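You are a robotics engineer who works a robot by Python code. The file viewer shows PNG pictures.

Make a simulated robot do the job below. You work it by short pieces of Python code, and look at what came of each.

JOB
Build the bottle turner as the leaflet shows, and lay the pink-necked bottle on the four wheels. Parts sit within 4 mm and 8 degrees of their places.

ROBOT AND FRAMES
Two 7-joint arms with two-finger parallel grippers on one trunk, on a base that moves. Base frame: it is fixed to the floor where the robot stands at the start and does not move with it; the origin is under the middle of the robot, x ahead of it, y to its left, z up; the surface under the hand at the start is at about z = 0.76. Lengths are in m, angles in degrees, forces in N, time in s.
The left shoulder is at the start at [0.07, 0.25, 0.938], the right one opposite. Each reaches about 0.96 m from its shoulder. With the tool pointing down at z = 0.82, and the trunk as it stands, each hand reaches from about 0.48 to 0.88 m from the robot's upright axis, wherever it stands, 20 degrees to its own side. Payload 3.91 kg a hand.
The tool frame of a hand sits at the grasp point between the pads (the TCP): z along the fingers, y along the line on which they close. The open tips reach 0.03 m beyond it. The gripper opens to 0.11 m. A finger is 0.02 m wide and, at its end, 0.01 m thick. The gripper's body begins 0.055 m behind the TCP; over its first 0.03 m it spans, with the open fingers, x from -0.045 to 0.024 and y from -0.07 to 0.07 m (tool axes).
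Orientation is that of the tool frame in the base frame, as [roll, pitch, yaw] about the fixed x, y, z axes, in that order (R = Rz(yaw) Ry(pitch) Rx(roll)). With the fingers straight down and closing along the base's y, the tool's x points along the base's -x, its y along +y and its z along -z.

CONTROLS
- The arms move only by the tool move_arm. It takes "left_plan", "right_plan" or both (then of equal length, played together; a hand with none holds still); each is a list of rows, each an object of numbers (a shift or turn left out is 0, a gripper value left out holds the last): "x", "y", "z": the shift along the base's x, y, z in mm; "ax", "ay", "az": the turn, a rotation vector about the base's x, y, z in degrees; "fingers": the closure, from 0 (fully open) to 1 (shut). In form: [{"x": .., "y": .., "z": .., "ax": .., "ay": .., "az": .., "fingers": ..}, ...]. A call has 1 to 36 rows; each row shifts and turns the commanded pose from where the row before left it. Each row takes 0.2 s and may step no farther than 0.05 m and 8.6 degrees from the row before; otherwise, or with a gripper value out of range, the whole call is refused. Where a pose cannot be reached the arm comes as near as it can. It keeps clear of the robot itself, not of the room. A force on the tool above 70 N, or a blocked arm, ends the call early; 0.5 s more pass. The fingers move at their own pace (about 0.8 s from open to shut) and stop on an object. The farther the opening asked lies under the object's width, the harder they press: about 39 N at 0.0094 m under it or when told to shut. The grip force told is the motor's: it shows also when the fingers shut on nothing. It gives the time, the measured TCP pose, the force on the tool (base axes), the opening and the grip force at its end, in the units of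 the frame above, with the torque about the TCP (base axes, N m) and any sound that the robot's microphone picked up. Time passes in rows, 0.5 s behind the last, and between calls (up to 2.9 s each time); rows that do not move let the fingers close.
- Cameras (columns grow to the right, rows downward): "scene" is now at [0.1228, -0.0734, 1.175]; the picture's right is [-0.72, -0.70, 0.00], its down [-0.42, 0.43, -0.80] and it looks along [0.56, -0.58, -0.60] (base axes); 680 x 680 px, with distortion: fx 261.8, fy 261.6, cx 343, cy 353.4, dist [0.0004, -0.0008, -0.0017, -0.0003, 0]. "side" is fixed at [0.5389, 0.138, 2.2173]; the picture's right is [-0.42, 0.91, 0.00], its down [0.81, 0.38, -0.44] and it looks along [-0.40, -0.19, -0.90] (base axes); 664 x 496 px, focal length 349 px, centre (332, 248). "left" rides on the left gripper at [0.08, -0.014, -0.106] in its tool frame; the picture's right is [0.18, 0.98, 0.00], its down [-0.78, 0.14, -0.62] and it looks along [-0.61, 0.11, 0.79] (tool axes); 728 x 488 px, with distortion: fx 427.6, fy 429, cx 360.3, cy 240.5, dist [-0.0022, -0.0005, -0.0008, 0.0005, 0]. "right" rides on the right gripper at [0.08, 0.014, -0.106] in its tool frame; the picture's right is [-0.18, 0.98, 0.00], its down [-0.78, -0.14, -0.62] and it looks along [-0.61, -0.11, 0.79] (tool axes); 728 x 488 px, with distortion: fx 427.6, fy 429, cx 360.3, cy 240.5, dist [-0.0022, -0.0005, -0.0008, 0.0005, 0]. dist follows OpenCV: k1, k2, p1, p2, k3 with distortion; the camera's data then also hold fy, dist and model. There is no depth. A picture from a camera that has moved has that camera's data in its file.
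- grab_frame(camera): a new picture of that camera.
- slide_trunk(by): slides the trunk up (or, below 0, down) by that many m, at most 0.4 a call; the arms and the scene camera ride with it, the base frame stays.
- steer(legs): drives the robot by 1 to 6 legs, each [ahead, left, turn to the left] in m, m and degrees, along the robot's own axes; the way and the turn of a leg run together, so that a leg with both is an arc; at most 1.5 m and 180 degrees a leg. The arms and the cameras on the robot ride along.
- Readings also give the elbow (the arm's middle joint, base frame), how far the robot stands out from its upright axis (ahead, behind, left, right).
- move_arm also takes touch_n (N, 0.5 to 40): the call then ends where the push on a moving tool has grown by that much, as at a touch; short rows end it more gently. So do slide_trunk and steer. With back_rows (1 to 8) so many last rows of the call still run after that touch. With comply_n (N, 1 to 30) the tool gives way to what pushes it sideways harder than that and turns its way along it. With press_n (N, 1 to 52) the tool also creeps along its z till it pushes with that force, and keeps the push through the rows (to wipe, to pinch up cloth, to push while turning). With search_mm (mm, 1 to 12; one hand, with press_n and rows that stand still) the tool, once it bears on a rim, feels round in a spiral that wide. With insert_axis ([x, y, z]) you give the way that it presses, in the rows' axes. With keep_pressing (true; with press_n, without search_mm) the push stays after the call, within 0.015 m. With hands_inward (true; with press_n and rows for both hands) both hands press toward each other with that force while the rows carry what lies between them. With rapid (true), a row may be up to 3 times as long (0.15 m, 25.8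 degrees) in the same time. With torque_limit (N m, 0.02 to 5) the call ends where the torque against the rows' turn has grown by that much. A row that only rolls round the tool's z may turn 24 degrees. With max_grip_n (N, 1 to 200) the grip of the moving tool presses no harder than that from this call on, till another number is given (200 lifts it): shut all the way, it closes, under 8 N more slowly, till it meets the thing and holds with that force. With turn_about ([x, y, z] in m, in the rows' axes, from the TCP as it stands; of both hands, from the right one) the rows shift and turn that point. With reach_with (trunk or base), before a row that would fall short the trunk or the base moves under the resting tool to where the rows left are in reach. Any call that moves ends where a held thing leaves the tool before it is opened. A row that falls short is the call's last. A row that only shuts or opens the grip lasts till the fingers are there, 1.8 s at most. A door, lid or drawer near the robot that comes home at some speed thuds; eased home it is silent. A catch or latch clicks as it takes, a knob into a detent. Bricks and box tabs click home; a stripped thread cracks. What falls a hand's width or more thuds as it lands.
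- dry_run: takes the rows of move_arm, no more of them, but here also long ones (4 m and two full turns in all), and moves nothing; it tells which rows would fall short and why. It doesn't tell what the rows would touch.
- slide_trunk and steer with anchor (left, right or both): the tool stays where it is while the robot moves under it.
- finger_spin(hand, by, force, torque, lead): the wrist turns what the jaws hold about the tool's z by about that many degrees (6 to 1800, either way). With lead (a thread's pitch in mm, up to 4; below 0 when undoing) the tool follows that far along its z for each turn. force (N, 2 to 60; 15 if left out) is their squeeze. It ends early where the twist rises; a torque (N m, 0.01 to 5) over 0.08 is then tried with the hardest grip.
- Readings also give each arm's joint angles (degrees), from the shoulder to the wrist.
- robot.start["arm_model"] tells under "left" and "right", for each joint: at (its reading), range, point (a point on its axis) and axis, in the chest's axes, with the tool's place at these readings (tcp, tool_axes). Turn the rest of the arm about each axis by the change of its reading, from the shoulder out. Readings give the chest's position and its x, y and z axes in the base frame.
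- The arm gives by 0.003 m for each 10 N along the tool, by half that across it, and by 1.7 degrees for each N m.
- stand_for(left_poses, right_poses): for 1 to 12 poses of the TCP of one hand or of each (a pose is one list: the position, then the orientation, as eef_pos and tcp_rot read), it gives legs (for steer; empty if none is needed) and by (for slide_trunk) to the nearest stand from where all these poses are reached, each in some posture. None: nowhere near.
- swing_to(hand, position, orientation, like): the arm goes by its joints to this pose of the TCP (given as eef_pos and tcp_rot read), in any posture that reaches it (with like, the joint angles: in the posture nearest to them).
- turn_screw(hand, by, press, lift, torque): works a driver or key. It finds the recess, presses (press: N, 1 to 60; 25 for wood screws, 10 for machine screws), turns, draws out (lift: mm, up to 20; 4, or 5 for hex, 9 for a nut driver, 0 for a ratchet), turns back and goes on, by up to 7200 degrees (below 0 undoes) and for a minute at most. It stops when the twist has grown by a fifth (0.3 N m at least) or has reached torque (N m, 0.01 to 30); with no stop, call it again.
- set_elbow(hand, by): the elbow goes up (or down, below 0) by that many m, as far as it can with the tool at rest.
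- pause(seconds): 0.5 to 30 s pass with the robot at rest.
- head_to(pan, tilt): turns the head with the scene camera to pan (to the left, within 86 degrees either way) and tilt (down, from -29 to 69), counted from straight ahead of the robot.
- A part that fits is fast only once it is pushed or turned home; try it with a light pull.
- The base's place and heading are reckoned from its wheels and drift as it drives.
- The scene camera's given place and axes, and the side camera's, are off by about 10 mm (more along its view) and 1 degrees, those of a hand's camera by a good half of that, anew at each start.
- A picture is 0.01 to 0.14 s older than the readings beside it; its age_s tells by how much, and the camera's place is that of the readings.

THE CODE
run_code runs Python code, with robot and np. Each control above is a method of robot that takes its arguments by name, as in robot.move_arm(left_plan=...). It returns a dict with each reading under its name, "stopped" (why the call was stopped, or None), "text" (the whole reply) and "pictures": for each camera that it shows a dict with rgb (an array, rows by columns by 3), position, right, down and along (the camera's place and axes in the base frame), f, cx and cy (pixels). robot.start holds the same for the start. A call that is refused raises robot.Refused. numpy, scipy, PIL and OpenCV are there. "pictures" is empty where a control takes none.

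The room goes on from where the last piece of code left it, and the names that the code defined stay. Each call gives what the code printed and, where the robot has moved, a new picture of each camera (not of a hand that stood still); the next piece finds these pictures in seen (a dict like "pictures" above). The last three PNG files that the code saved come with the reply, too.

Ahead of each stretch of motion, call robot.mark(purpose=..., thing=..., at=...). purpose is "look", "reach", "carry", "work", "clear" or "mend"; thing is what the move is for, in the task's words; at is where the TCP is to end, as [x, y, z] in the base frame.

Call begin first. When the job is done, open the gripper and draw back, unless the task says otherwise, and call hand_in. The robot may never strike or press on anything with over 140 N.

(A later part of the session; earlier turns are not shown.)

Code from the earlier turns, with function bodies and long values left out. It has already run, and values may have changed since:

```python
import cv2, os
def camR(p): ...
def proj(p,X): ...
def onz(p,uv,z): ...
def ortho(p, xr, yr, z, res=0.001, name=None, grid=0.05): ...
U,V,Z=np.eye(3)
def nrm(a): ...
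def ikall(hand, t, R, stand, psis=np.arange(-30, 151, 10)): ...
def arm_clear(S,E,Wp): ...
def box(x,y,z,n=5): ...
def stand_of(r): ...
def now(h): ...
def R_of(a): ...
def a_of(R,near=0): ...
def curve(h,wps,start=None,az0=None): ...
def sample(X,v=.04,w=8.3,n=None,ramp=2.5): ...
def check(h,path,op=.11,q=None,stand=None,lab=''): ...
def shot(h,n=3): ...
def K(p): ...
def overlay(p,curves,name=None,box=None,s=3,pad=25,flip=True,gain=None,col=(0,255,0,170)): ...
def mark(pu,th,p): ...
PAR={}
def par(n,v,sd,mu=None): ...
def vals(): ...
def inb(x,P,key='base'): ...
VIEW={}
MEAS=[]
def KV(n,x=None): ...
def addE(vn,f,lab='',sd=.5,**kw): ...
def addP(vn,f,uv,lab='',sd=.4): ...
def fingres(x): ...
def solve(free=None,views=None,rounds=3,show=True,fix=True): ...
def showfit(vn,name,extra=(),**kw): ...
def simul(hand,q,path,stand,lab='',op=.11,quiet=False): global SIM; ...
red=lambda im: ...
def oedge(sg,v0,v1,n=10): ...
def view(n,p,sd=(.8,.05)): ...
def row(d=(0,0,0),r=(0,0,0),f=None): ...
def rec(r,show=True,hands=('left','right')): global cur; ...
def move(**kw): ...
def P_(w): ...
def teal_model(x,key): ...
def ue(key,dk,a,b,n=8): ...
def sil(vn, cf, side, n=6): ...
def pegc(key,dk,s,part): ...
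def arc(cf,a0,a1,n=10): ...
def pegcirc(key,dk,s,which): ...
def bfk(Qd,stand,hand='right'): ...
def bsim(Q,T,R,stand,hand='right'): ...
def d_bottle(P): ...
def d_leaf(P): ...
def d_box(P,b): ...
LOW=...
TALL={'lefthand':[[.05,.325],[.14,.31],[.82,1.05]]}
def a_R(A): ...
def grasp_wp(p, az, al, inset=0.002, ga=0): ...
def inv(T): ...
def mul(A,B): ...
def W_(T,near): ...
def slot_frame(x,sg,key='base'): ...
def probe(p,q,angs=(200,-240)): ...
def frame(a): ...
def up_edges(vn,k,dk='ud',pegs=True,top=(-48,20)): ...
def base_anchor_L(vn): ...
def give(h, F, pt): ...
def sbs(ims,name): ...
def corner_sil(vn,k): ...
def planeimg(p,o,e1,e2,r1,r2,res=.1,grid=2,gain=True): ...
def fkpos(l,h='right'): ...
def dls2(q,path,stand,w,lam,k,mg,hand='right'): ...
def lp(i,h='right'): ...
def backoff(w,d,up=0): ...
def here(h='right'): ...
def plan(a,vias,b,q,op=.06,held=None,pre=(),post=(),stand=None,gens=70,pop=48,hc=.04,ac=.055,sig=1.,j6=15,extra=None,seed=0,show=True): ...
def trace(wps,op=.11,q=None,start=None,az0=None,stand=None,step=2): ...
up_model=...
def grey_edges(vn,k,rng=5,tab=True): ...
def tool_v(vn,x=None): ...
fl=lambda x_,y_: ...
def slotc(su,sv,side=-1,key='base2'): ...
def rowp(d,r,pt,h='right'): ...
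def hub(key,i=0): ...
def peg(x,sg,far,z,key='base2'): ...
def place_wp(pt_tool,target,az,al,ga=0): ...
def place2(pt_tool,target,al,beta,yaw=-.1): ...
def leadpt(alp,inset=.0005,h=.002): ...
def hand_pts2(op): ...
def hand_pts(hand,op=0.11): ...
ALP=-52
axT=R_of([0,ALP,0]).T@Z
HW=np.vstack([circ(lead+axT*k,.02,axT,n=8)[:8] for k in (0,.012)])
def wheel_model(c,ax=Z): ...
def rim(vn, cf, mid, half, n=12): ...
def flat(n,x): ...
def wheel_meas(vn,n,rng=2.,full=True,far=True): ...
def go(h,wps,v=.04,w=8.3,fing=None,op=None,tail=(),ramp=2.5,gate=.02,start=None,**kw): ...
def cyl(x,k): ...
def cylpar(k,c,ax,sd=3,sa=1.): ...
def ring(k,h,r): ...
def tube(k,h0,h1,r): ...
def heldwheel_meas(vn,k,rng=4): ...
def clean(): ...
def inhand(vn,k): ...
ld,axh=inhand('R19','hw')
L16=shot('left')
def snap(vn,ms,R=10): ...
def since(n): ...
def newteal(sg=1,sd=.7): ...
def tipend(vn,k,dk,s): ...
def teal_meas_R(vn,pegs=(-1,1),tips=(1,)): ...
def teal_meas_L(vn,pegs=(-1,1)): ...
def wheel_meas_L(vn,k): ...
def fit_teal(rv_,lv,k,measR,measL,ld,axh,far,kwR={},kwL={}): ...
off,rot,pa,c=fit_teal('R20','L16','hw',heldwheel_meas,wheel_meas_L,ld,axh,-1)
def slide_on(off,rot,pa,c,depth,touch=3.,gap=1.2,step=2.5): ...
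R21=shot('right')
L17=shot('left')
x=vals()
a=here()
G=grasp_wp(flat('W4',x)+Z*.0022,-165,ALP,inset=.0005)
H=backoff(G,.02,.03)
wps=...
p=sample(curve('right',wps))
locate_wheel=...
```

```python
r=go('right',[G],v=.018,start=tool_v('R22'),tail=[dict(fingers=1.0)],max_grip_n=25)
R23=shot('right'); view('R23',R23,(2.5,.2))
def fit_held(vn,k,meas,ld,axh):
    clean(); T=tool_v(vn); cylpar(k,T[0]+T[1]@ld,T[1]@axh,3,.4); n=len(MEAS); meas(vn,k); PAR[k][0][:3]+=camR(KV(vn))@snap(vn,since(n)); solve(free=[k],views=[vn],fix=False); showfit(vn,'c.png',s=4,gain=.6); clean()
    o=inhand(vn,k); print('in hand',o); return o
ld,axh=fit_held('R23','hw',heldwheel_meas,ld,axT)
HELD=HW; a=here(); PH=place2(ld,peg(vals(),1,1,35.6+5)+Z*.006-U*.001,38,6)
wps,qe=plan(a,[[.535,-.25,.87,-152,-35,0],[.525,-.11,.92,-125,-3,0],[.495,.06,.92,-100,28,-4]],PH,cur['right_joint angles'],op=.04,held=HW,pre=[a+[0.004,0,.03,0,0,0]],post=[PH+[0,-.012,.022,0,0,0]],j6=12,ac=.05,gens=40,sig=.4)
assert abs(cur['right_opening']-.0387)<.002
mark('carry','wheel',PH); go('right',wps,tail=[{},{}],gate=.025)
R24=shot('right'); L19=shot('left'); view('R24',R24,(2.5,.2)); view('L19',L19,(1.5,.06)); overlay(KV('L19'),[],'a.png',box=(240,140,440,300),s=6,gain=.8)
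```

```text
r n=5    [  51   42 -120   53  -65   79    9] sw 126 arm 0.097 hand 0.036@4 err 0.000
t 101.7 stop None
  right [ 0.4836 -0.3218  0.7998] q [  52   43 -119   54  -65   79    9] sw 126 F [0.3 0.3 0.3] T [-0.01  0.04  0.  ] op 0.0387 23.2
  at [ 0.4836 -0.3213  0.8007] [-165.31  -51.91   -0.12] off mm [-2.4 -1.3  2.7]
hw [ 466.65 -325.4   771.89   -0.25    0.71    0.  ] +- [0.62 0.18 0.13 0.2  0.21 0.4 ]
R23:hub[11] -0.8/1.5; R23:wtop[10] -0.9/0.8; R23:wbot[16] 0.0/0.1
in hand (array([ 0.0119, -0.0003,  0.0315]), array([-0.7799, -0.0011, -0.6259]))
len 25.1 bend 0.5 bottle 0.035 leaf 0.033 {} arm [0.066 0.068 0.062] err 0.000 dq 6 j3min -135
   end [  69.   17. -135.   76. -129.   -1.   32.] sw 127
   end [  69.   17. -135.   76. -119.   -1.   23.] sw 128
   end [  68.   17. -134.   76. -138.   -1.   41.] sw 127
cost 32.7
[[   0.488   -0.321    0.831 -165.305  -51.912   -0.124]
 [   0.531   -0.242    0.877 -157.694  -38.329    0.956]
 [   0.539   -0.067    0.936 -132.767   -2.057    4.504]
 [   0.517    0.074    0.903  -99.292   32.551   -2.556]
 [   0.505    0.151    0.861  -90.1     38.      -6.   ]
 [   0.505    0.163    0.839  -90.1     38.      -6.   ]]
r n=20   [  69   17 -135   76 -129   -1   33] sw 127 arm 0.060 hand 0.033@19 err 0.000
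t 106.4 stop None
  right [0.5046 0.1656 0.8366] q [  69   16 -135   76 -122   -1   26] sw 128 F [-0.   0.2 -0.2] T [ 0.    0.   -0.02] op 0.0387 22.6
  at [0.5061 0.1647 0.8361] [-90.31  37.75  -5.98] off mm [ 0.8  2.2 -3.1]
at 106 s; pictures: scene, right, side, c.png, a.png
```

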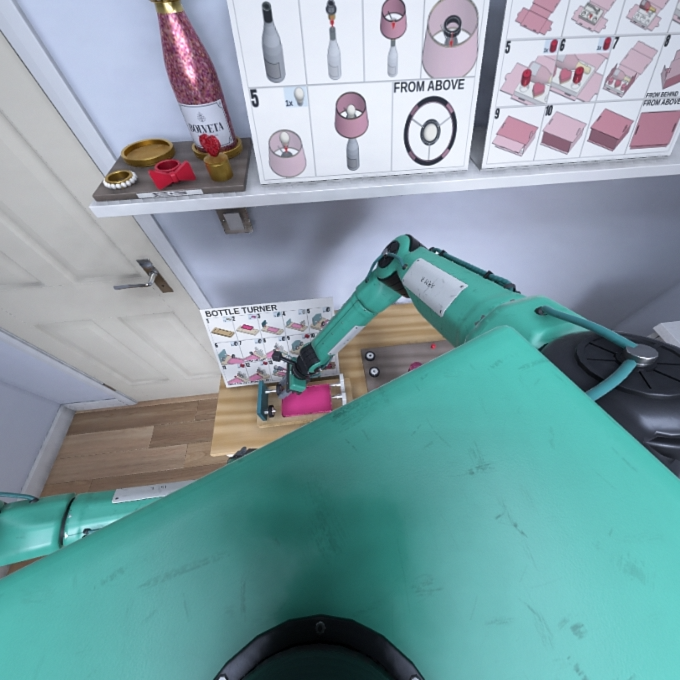

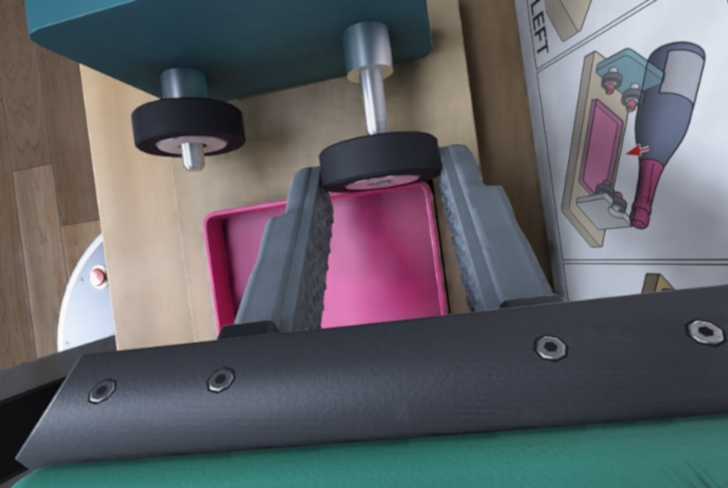

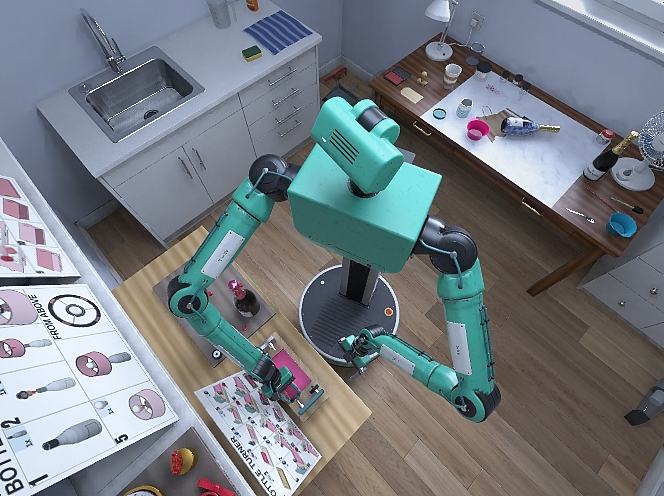

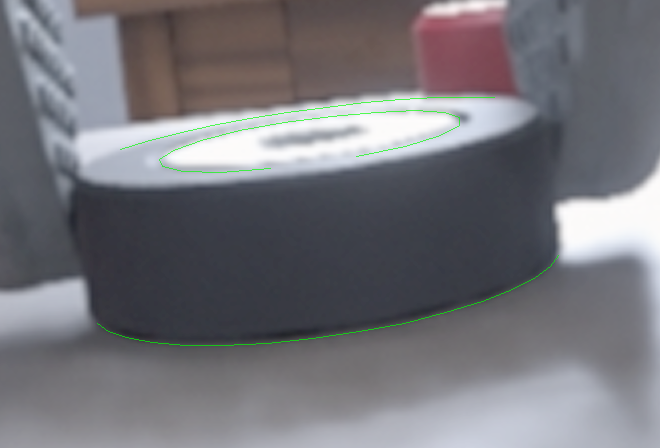

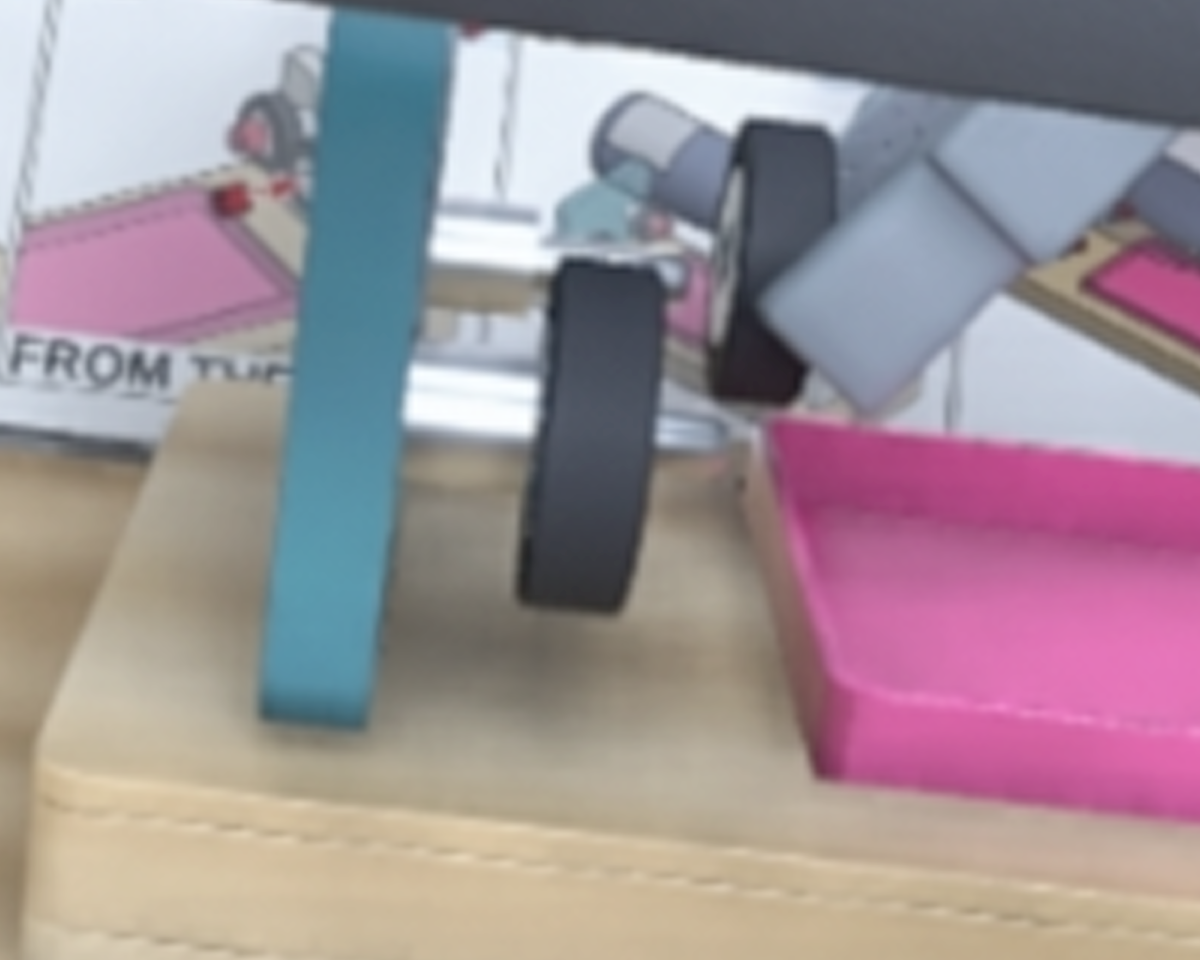

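```python
def track(pa_,pb_,uv,hw=(14,10)):
    a=cv2.cvtColor(pa_['rgb'],cv2.COLOR_RGB2GRAY).astype(np.float32); b=cv2.cvtColor(pb_['rgb'],cv2.COLOR_RGB2GRAY).astype(np.float32)
    a=a-cv2.GaussianBlur(a,(0,0),3); b=b-cv2.GaussianBlur(b,(0,0),3); u,v=int(uv[0]),int(uv[1])
    T=a[v-hw[1]:v+hw[1],u-hw[0]:u+hw[0]]; S_=b[v-hw[1]-8:v+hw[1]+8,u-hw[0]-8:u+hw[0]+8]; _,_,_,l=cv2.minMaxLoc(cv2.matchTemplate(S_,T,cv2.TM_CCOEFF_NORMED))
    M=np.float32([[1,0,u-hw[0]+l[0]-8],[0,1,v-hw[1]+l[1]-8]]); cc,M=cv2.findTransformECC(T,b,M,cv2.MOTION_TRANSLATION,(3,50,1e-5),None,1)
    return M[:,2]-[u-hw[0],v-hw[1]],cc
for nm,uv in dict(text=(440,240),text2=(475,243),plate=(387,182),basec=(430,168),tray=(302,174)).items(): print(nm,track(L16,L19,uv))
def teal_meas_L2(vn,tips=()):
    k='tealS'; n=len(MEAS)
    for z in (0,-12): addE(vn,ue(k,'ud',lambda d,z=z:[-d[0],8,z],lambda d,z=z:[-d[0],68,z],12),'e%d'%z,rng=2,feat=red,sd=.5 if z else 1.5)
    X=onz(KV('L16'),(387,182),.787); dd,cc=track(L16,VIEW[vn],(387,182)); Xl=mul(inv(frame(TEAL16)),(X,np.eye(3)))[0]*1000
    PAR['v_'+vn][0][:3]=camR(K(VIEW[vn])).T@(KV('L16')['position']-K(VIEW[vn])['position'])*1000; PAR['v_'+vn][1]=PAR['v_'+vn][0].copy(); PAR['v_'+vn][2]=np.repeat([.7,.06],3)
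    ms=since(n); addP(vn,lambda x: inb(x,Xl,k),np.array((387,182))+dd,'reg',sd=.1); return ms
TEAL16=PAR['tealS'][0].copy()
def teal_meas_R2(vn,pegs=(1,),wheels=(-1,),tips=(-1,)):
    k='tealS'; n=len(MEAS); teal_meas_R0(vn,pegs,tips)
    for s in wheels:
        for sd_ in (-1,1): addE(vn,sil(vn,lambda x,s=s:(inb(x,[s*x['ud'][2],x['ud'][3]-.25,16.5],k),inb(x,[s*x['ud'][2],x['ud'][3]-.25,23],k),.02),sd_),'ws',rng=1.5,sd=.6); addE(vn,sil(vn,lambda x,s=s:(inb(x,[s*x['ud'][2],x['ud'][3],1.5],k),inb(x,[s*x['ud'][2],x['ud'][3],7],k),.008),sd_,4),'sp',rng=1.5)
    return since(n)
teal_meas_R0=teal_meas_R; teal_meas_L0=teal_meas_L; teal_meas_R=teal_meas_R2; teal_meas_L=teal_meas_L2
off,rot,pa,c=fit_teal('R24','L19','hw',heldwheel_meas,wheel_meas_L,ld,axT,1)
```

```text
text (array([-0.2134,  0.1259]), 0.9678567225639451)
text2 (array([-0.251 ,  0.1395]), 0.9695178374487462)
plate (array([0.5284, 0.0627]), 0.9445198529211577)
basec (array([-0.224,  0.027]), 0.9326592784038561)
tray (array([-0.1589,  0.3601]), 0.9287470956903185)
tealS [468.77 232.88 784.71   0.09   0.    -0.8    1.  ] +- [0.58 0.5  0.1  0.14 0.05 0.11 0.  ]
hw [504.42 192.32 819.76  -0.25  -0.    -0.46] +- [0.59 0.52 0.23 0.23 0.6  0.2 ]
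v_R24 [ 0.01  1.06 -1.17 -0.04  0.01  0.04] +- 
v_L19 [-1.56 -1.99 -2.14 -0.01  0.   -0.  ] +- 
R24:ax[4] -0.0/0.2; R24:sp[6] 0.2/0.1; R24:ax[0] 0.0/0.0; R24:sp[6] -0.0/0.1; R24:sf[11] 0.0/0.5; R24:tip[4] -0.0/0.3; R24:ws[6] -0.0/0.0; R24:sp[4] -0.0/0.0; R24:ws[6] 0.4/0.1; R24:sp[4] -0.6/0.1; L19:e0[12] 0.4/0.2; L19:e-12[12] 0.1/0.1; L19:reg[2] 0.0/0.0; R24:hub[18] -0.1/0.5; R24:wtop[12] 2.2/1.2; R24:wbot[16] -0.1/0.2; L19:hub[12] 0.0/0.6; L19:wl[12] -0.1/0.6; L19:ws[6] -0.2/0.1; L19:ws[6] 0.4/0.2
TIP - PART [-0.0275  4.4509 -4.0145] turn [ 0.5878 -0.0081 -0.0533] peg axis [-0.014  -0.9999 -0.0015]
at 106 s; pictures: a.png, b.png
```

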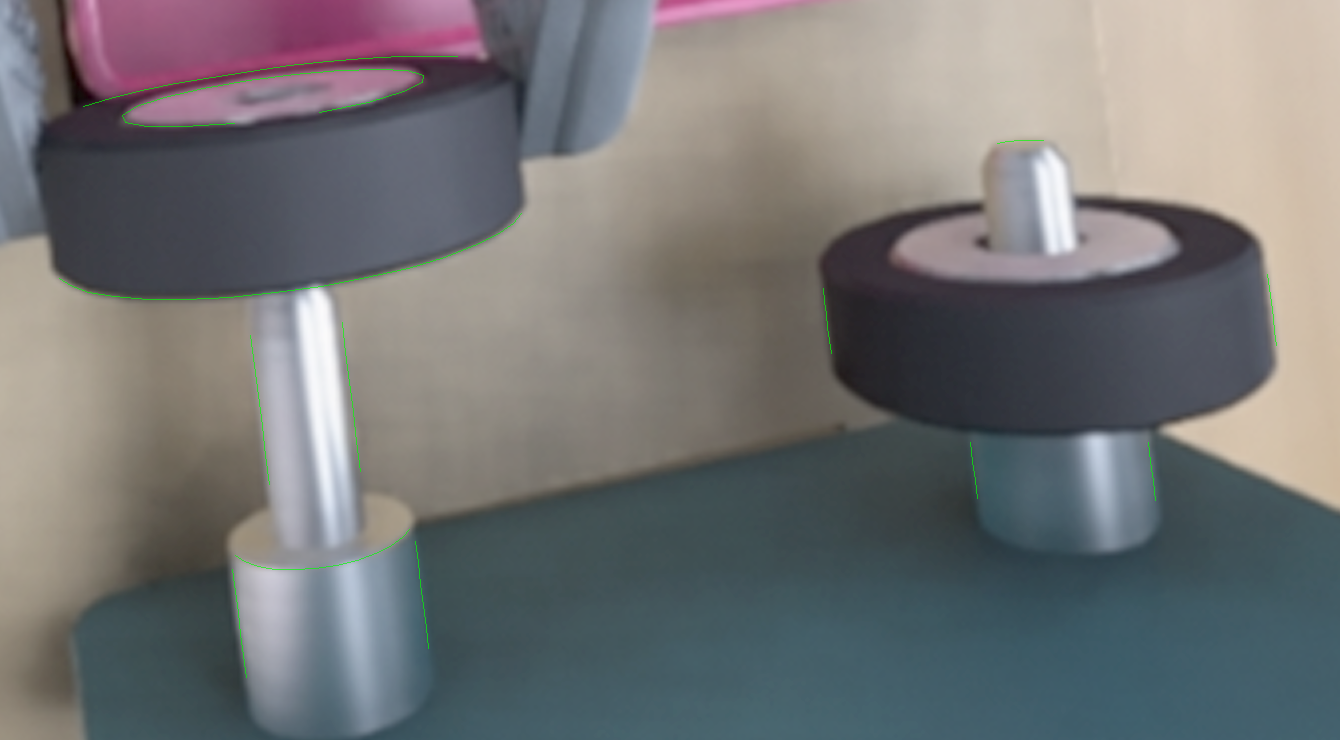

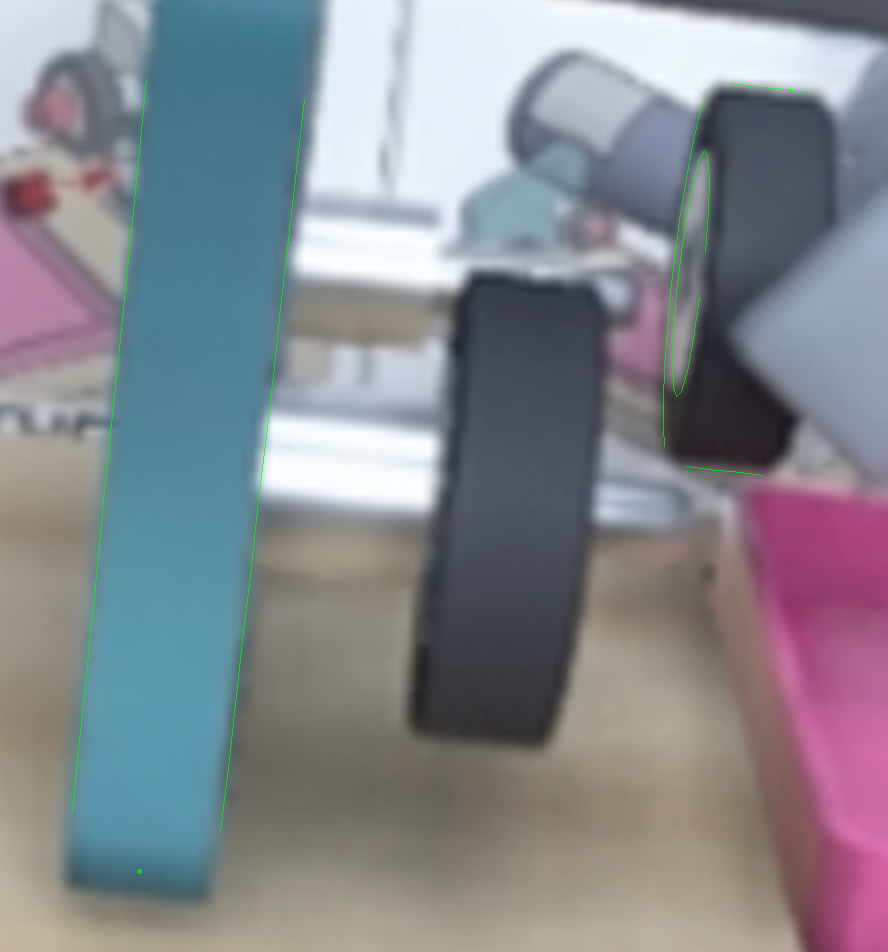

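```python
clean(); r=slide_on(np.array([0,4.45,-4.0]),rot*.6,nrm([-.009,-1,0]),c,22.6)
R25=shot('right'); L20=shot('left'); overlay(K(L20),[],'a.png',box=(280,160,420,300),s=6,gain=.8); overlay(K(R25),[],'b.png',box=(120,50,500,280),s=3,gain=.7)
```

```text
t 109.5 stop None
  right [0.5061 0.1909 0.834 ] q [  69   12 -137   72 -120   -3   28] sw 131 F [-0.2 -0.8 -1.2] T [-0.02  0.03 -0.04] op 0.0387 22.7
moved [-1.485  25.2986 -3.7376] asked [ 0.2034 27.0491 -4.    ]
at 110 s; pictures: scene, right, side, a.png, b.png
```

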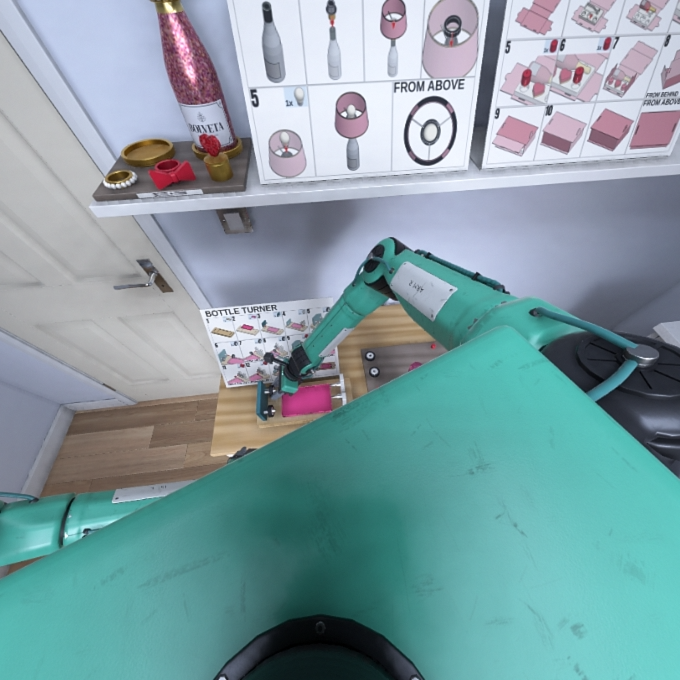

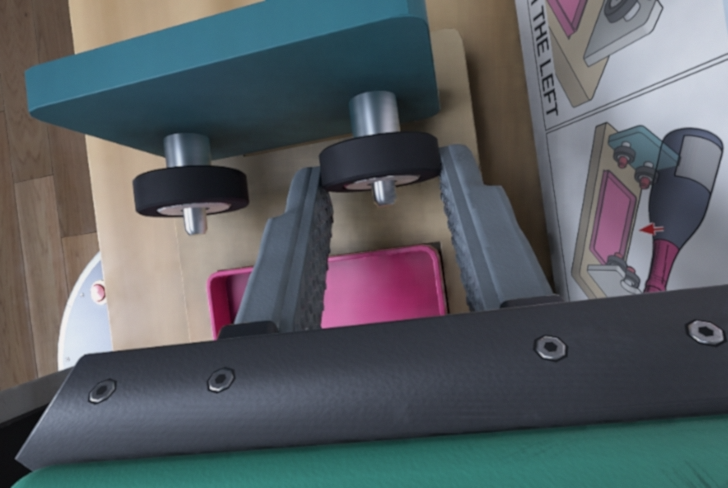

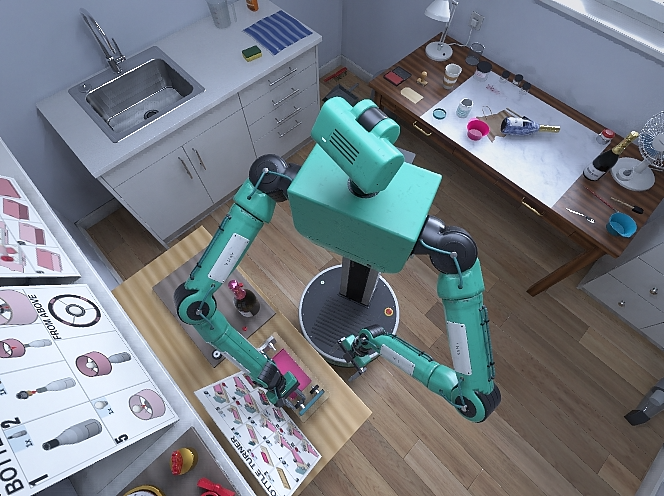

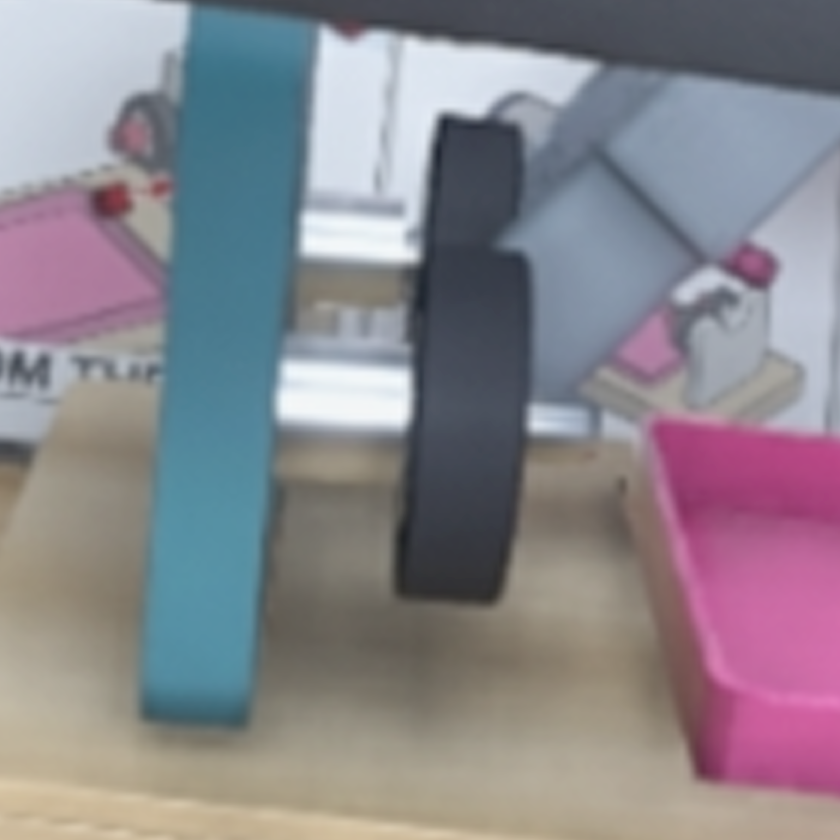

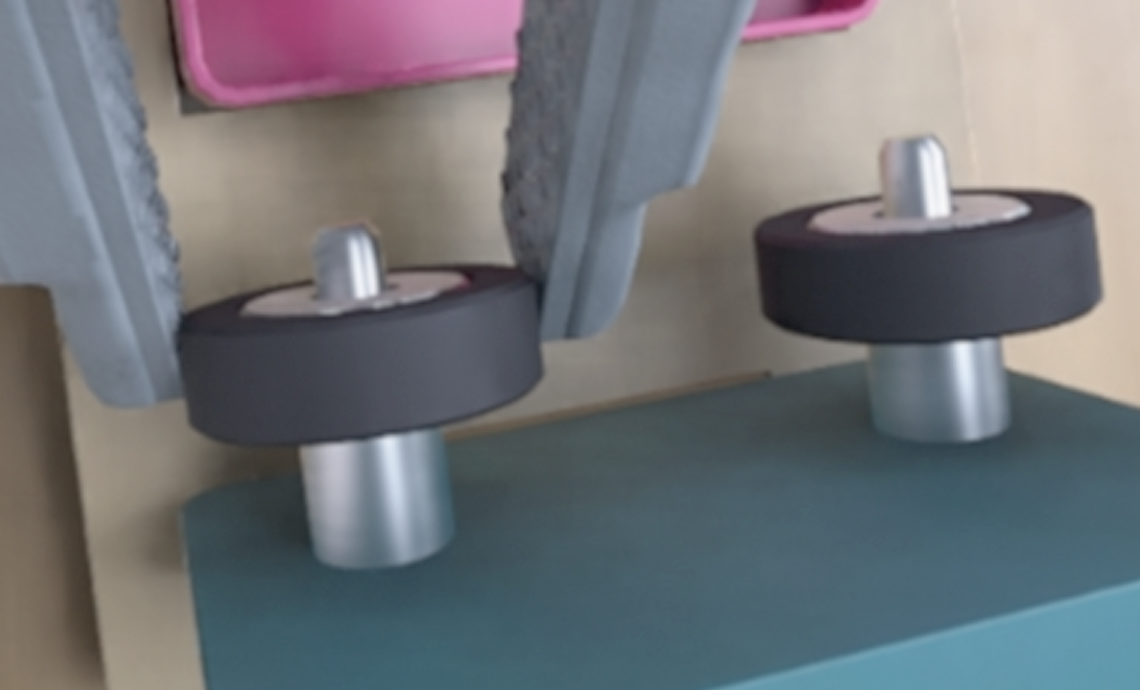

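```python
r=move(right_plan=[row([0,0,-.6]),row([0,.2,-.5]),row([0,.4,0]),{},{}])
R25=shot('right'); L20=shot('left'); overlay(K(L20),[],'a.png',box=(280,160,420,300),s=6,gain=.8); overlay(K(R25),[],'b.png',box=(120,50,500,280),s=3,gain=.7)
```

```text
t 110.6 stop None
  right [0.5065 0.1918 0.8338] q [  69   12 -138   72 -120   -3   28] sw 131 F [-0.1 -0.1 -0.2] T [ 0.03 -0.03 -0.02] op 0.0387 23.0
at 111 s; pictures: scene, side, a.png, b.png
```

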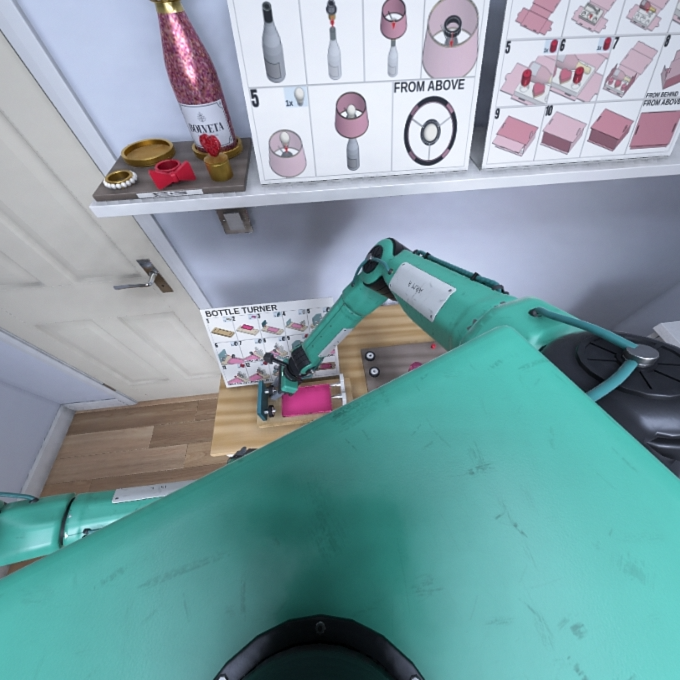

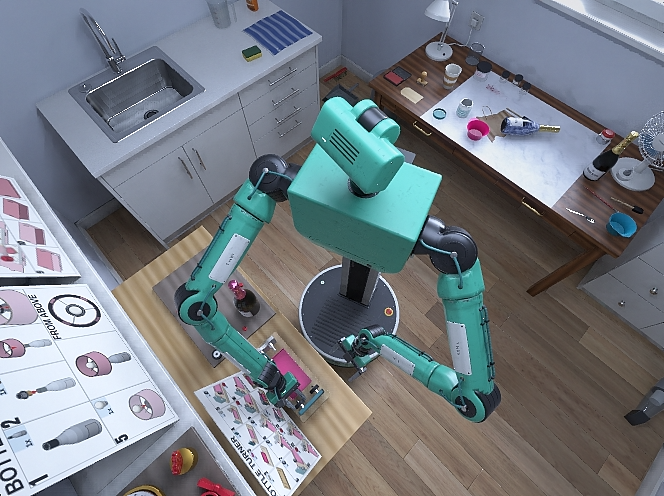

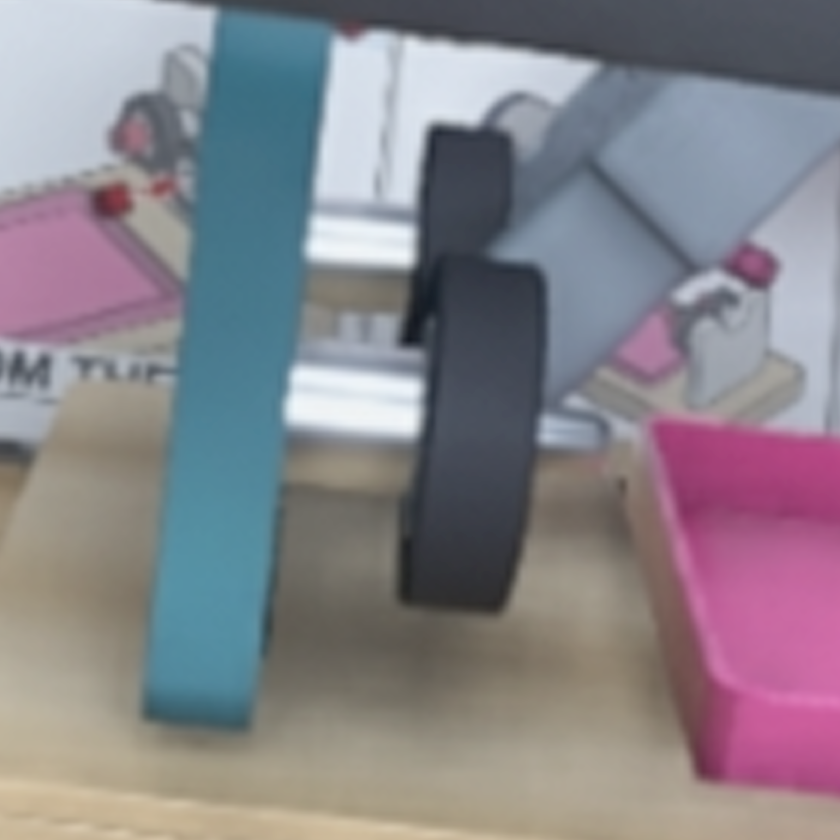

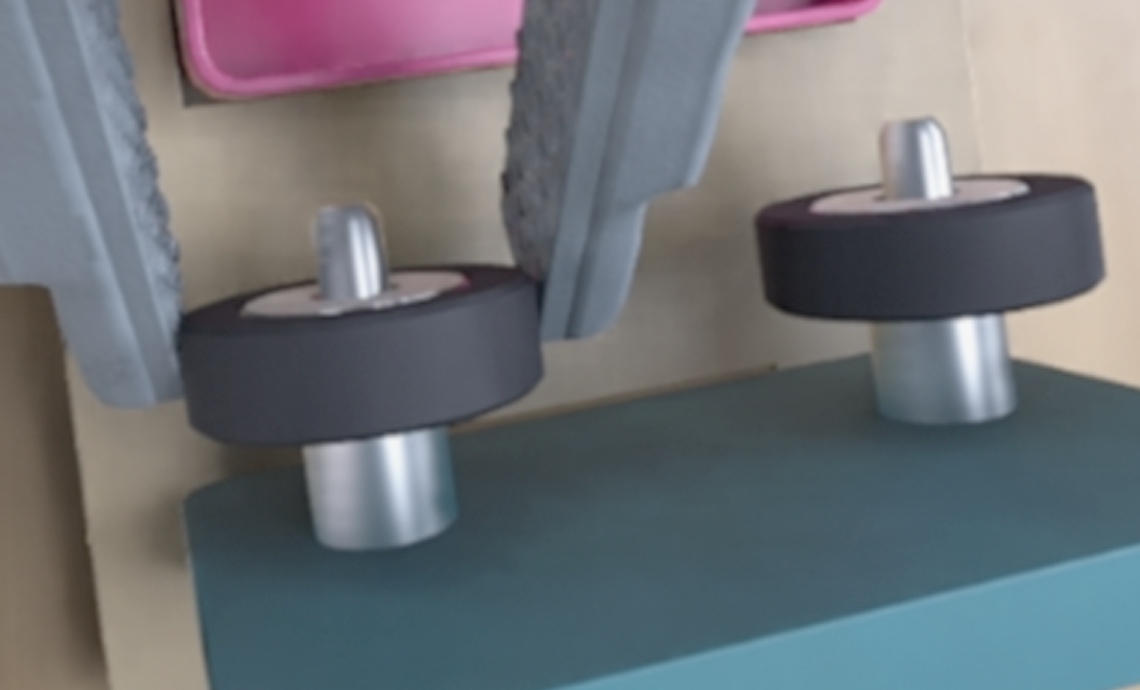

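```python
x=vals(); sd_=stand_of(cur)
def finger_pts(op): return np.vstack([box((-.0098,.0098),(s*op/2,s*(op/2+th)),zr,9) for s in(-1,1) for th,zr in ((.0102,(.004,.03)),(.0145,(-.03,.004)))])
def d_cyl(P,c0,ax,r,L):
    Q=P-c0; h=Q@ax; d=np.stack([np.linalg.norm(Q-h[:,None]*ax,axis=1)-r,np.abs(h-L/2)-L/2],1); return np.linalg.norm(np.maximum(d,0),axis=1)+np.minimum(d.max(1),0)
for al in (-45,-35):
    for be in (-65,-55,-45,45,55,65):
        w=place2(leadpt(al+90,h=.003),peg(x,-1,-1,13.4),al,be); R=R_of(w[3:]); Pp=hand_pts2(.05)@R.T+w[:3]
        s='al%d be%+3d nb %.4f %.4f leaf %.3f low %.3f lh %.3f'%(al,be,*[d_cyl(finger_pts(o)@R.T+w[:3],peg(x,-1,1,13.4),V,.02,.012).min() for o in(.039,.047)],d_leaf(Pp).min(),Pp[:,2].min(),d_box(Pp,TALL['lefthand']).min())
        for so in ikall('right',*P_(w),sd_,psis=[100,115,130]):
            if so[1][5]>0: s+='| %d: %d %d %d %d %.3f '%(so[0],so[1][2],*so[1][4:],arm_clear(*so[2:]))
        print(s,(w[:3]-.19*R[:,2]).round(2))
```

```text
al-45 be-65 nb 0.0079 0.0082 leaf 0.126 low 0.794 lh -0.016| 130: -145 -120 109 69 0.154  [0.31 0.16 0.9 ]
al-45 be-55 nb 0.0051 0.0051 leaf 0.127 low 0.804 lh -0.016| 115: -132 -130 111 57 0.110 | 130: -144 -117 104 63 0.164  [0.32 0.16 0.93]
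al-45 be-45 nb 0.0016 0.0015 leaf 0.121 low 0.806 lh -0.016| 100: -118 -140 114 44 0.062 | 115: -130 -126 107 51 0.118 | 130: -142 -113 99 56 0.147  [0.34 0.16 0.95]
al-45 be+45 nb 0.0015 0.0015 leaf 0.044 low 0.806 lh 0.116| 100: -107 -90 107 -38 0.047 | 115: -121 -76 101 -39 0.047 | 130: -135 -63 96 -41 0.047  [0.55 0.16 0.95]
al-45 be+55 nb 0.0046 0.0046 leaf 0.029 low 0.804 lh 0.127| 100: -107 -87 112 -51 0.022 | 115: -121 -73 108 -52 0.022 | 130: -135 -60 103 -53 0.022  [0.57 0.16 0.93]
al-45 be+65 nb 0.0072 0.0075 leaf 0.015 low 0.794 lh 0.138 [0.58 0.16 0.9 ]
al-35 be-65 nb 0.0112 0.0115 leaf 0.129 low 0.799 lh -0.024| 130: -146 -128 108 72 0.151  [0.29 0.13 0.92]
al-35 be-55 nb 0.0081 0.0081 leaf 0.129 low 0.806 lh -0.016| 115: -133 -138 109 59 0.106 | 130: -144 -125 102 66 0.153  [0.3  0.13 0.94]
al-35 be-45 nb 0.0041 0.0041 leaf 0.123 low 0.808 lh -0.003| 100: -119 -147 110 45 0.058 | 115: -131 -134 103 53 0.114 | 130: -143 -122 95 60 0.129  [0.32 0.13 0.97]
al-35 be+45 nb -0.0000 -0.0000 leaf 0.042 low 0.808 lh 0.128| 100: -106 -84 101 -36 0.040 | 115: -121 -71 94 -37 0.040 | 130: -135 -58 88 -40 0.040  [0.57 0.13 0.97]
al-35 be+55 nb 0.0019 0.0019 leaf 0.022 low 0.806 lh 0.141| 100: -105 -80 107 -47 0.011 | 115: -120 -67 102 -49 0.011 | 130: -134 -53 97 -52 0.011  [0.59 0.13 0.94]
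al-35 be+65 nb 0.0038 0.0040 leaf 0.000 low 0.799 lh 0.154| 100: -105 -80 114 -62 -0.015 | 115: -120 -65 111 -63 -0.015 | 130: -134 -51 109 -65 -0.015  [0.6  0.13 0.92]
at 111 s; pictures: none, as the robot has not moved
```

```python
import inspect
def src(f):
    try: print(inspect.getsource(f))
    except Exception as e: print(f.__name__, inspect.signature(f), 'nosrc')
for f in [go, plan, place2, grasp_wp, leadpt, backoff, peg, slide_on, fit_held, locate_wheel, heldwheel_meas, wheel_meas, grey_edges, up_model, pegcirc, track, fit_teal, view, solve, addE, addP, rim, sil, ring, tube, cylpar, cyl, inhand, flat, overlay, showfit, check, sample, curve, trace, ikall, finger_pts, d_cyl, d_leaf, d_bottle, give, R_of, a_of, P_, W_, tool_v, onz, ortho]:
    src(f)
print(TALL, LOW)
print(now('right'))
```

```text
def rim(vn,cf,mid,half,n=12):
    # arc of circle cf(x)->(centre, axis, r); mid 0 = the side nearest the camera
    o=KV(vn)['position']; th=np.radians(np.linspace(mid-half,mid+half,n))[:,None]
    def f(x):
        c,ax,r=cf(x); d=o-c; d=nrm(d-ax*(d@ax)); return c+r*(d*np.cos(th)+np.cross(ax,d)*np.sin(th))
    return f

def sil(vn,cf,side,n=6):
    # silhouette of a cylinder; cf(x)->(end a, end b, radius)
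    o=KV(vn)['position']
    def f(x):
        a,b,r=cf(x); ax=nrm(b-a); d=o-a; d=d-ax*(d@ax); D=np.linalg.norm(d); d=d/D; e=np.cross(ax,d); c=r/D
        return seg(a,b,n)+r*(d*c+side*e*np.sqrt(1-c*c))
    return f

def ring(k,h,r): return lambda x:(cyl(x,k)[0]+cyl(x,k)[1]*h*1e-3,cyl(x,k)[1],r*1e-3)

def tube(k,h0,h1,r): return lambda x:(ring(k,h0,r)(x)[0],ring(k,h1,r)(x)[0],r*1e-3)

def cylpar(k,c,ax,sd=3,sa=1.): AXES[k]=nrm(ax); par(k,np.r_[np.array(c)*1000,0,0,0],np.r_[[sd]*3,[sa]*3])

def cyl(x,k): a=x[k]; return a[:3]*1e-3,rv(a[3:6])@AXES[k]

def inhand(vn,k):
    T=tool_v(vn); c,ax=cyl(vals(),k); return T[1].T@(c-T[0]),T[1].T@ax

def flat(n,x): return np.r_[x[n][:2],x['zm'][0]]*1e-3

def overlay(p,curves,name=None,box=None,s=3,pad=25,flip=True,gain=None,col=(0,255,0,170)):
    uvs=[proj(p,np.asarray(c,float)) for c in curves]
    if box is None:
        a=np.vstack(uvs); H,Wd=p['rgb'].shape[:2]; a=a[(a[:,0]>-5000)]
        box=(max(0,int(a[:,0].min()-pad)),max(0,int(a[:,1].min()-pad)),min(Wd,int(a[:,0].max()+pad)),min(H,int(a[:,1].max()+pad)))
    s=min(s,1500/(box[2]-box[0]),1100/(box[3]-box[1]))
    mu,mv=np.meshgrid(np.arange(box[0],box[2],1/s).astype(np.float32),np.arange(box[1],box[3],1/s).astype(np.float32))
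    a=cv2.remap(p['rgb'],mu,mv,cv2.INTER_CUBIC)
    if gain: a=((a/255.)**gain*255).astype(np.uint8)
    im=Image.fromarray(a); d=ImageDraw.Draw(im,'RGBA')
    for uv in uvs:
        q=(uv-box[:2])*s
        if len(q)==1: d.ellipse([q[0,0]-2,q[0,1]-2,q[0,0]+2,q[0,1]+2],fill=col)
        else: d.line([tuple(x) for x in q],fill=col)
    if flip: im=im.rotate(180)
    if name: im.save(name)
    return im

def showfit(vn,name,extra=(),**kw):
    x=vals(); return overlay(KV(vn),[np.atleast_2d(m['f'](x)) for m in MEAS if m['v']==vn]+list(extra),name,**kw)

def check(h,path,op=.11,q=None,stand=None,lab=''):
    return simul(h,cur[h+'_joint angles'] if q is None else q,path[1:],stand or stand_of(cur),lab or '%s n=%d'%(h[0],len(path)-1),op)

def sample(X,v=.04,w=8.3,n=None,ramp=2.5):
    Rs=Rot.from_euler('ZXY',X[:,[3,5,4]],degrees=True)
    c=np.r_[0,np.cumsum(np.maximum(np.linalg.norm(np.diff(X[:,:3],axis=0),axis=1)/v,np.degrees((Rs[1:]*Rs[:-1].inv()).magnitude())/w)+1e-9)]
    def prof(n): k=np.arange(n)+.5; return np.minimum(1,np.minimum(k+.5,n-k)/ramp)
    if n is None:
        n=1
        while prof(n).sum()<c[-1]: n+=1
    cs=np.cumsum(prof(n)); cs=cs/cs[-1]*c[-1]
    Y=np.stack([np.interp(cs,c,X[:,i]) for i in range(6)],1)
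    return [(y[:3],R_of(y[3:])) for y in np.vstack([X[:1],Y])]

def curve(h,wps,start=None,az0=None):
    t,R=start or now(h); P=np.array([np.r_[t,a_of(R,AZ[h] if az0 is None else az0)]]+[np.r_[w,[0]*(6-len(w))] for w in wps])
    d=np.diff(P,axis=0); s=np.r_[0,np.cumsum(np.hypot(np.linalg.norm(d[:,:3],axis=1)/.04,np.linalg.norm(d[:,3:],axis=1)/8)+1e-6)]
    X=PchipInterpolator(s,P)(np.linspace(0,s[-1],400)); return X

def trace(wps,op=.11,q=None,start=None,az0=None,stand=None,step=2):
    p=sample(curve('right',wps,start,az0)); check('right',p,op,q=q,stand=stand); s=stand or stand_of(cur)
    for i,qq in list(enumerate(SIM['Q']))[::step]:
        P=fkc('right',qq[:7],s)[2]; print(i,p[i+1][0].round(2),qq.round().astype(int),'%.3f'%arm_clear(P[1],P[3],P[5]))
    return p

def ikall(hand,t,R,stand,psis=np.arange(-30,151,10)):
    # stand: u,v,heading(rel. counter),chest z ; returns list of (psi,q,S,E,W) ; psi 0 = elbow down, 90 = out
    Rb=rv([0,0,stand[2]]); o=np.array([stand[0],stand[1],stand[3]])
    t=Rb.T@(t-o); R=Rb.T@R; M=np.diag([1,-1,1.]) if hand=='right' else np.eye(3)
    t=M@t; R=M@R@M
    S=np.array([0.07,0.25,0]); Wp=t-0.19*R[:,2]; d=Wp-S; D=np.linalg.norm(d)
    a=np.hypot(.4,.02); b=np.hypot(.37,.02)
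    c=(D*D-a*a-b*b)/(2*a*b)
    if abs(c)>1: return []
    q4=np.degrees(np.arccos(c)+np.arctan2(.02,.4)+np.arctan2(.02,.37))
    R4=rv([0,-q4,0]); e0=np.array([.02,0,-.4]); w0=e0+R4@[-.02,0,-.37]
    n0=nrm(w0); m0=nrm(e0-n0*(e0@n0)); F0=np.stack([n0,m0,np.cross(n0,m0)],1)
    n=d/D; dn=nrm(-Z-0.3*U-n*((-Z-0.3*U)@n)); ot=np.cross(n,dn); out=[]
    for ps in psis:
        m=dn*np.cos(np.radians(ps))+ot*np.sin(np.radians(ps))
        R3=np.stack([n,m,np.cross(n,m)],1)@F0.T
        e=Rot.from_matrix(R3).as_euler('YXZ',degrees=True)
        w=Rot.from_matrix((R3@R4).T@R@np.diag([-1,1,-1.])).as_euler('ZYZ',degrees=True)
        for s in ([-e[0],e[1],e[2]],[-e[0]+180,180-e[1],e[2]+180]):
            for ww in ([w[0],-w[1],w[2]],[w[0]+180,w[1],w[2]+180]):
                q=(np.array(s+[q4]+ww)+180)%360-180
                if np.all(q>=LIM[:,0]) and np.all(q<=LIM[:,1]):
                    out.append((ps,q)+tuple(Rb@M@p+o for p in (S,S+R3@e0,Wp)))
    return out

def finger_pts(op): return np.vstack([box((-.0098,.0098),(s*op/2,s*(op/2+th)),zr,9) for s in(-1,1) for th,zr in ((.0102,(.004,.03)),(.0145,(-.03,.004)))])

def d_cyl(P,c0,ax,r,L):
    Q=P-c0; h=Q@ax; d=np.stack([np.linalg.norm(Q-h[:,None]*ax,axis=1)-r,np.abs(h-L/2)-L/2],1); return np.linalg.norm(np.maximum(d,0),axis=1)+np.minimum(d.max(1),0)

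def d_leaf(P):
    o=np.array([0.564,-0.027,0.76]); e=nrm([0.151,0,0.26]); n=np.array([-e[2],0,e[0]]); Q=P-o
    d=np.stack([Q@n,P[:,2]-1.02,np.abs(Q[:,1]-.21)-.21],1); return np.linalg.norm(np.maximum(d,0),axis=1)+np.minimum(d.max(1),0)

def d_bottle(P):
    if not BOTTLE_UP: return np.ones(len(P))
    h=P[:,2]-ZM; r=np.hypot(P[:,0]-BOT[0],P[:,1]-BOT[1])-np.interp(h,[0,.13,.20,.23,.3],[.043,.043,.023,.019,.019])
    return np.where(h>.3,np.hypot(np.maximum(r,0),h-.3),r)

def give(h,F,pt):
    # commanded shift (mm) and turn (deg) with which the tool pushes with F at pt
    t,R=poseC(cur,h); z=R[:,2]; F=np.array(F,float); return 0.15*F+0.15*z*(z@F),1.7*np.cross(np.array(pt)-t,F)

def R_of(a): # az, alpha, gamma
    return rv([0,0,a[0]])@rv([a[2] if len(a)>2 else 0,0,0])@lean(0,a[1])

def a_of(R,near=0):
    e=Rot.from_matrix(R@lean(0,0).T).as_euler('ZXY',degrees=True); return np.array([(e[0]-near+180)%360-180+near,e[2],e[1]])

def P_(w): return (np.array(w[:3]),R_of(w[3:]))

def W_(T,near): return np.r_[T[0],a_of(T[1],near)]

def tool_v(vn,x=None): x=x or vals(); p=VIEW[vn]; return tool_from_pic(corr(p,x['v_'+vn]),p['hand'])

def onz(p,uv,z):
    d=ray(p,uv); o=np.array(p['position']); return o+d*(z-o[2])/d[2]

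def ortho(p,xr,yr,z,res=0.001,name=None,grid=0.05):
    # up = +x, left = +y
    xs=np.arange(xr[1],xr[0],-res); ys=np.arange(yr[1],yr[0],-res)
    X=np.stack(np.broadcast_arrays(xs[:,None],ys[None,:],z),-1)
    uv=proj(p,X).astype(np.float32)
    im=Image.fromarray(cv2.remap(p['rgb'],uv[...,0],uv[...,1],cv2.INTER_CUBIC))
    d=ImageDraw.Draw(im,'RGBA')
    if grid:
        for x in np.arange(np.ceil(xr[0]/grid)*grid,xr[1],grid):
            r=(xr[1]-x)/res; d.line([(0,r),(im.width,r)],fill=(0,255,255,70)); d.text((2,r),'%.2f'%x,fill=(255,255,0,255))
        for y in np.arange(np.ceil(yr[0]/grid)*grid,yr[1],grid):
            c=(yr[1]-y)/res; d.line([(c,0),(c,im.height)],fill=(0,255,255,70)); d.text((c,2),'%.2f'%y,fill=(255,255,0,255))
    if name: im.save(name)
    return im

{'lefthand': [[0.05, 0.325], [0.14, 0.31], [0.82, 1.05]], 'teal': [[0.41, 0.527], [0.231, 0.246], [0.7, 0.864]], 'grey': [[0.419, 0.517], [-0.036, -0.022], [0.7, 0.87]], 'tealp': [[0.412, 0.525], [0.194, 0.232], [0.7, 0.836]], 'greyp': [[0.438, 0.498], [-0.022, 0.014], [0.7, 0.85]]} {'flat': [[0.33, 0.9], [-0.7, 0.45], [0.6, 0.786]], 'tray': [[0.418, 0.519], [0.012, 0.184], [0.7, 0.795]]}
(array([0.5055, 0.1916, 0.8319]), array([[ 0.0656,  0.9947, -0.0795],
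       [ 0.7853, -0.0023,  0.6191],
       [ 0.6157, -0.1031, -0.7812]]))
at 111 s; pictures: none, as the robot has not moved
```

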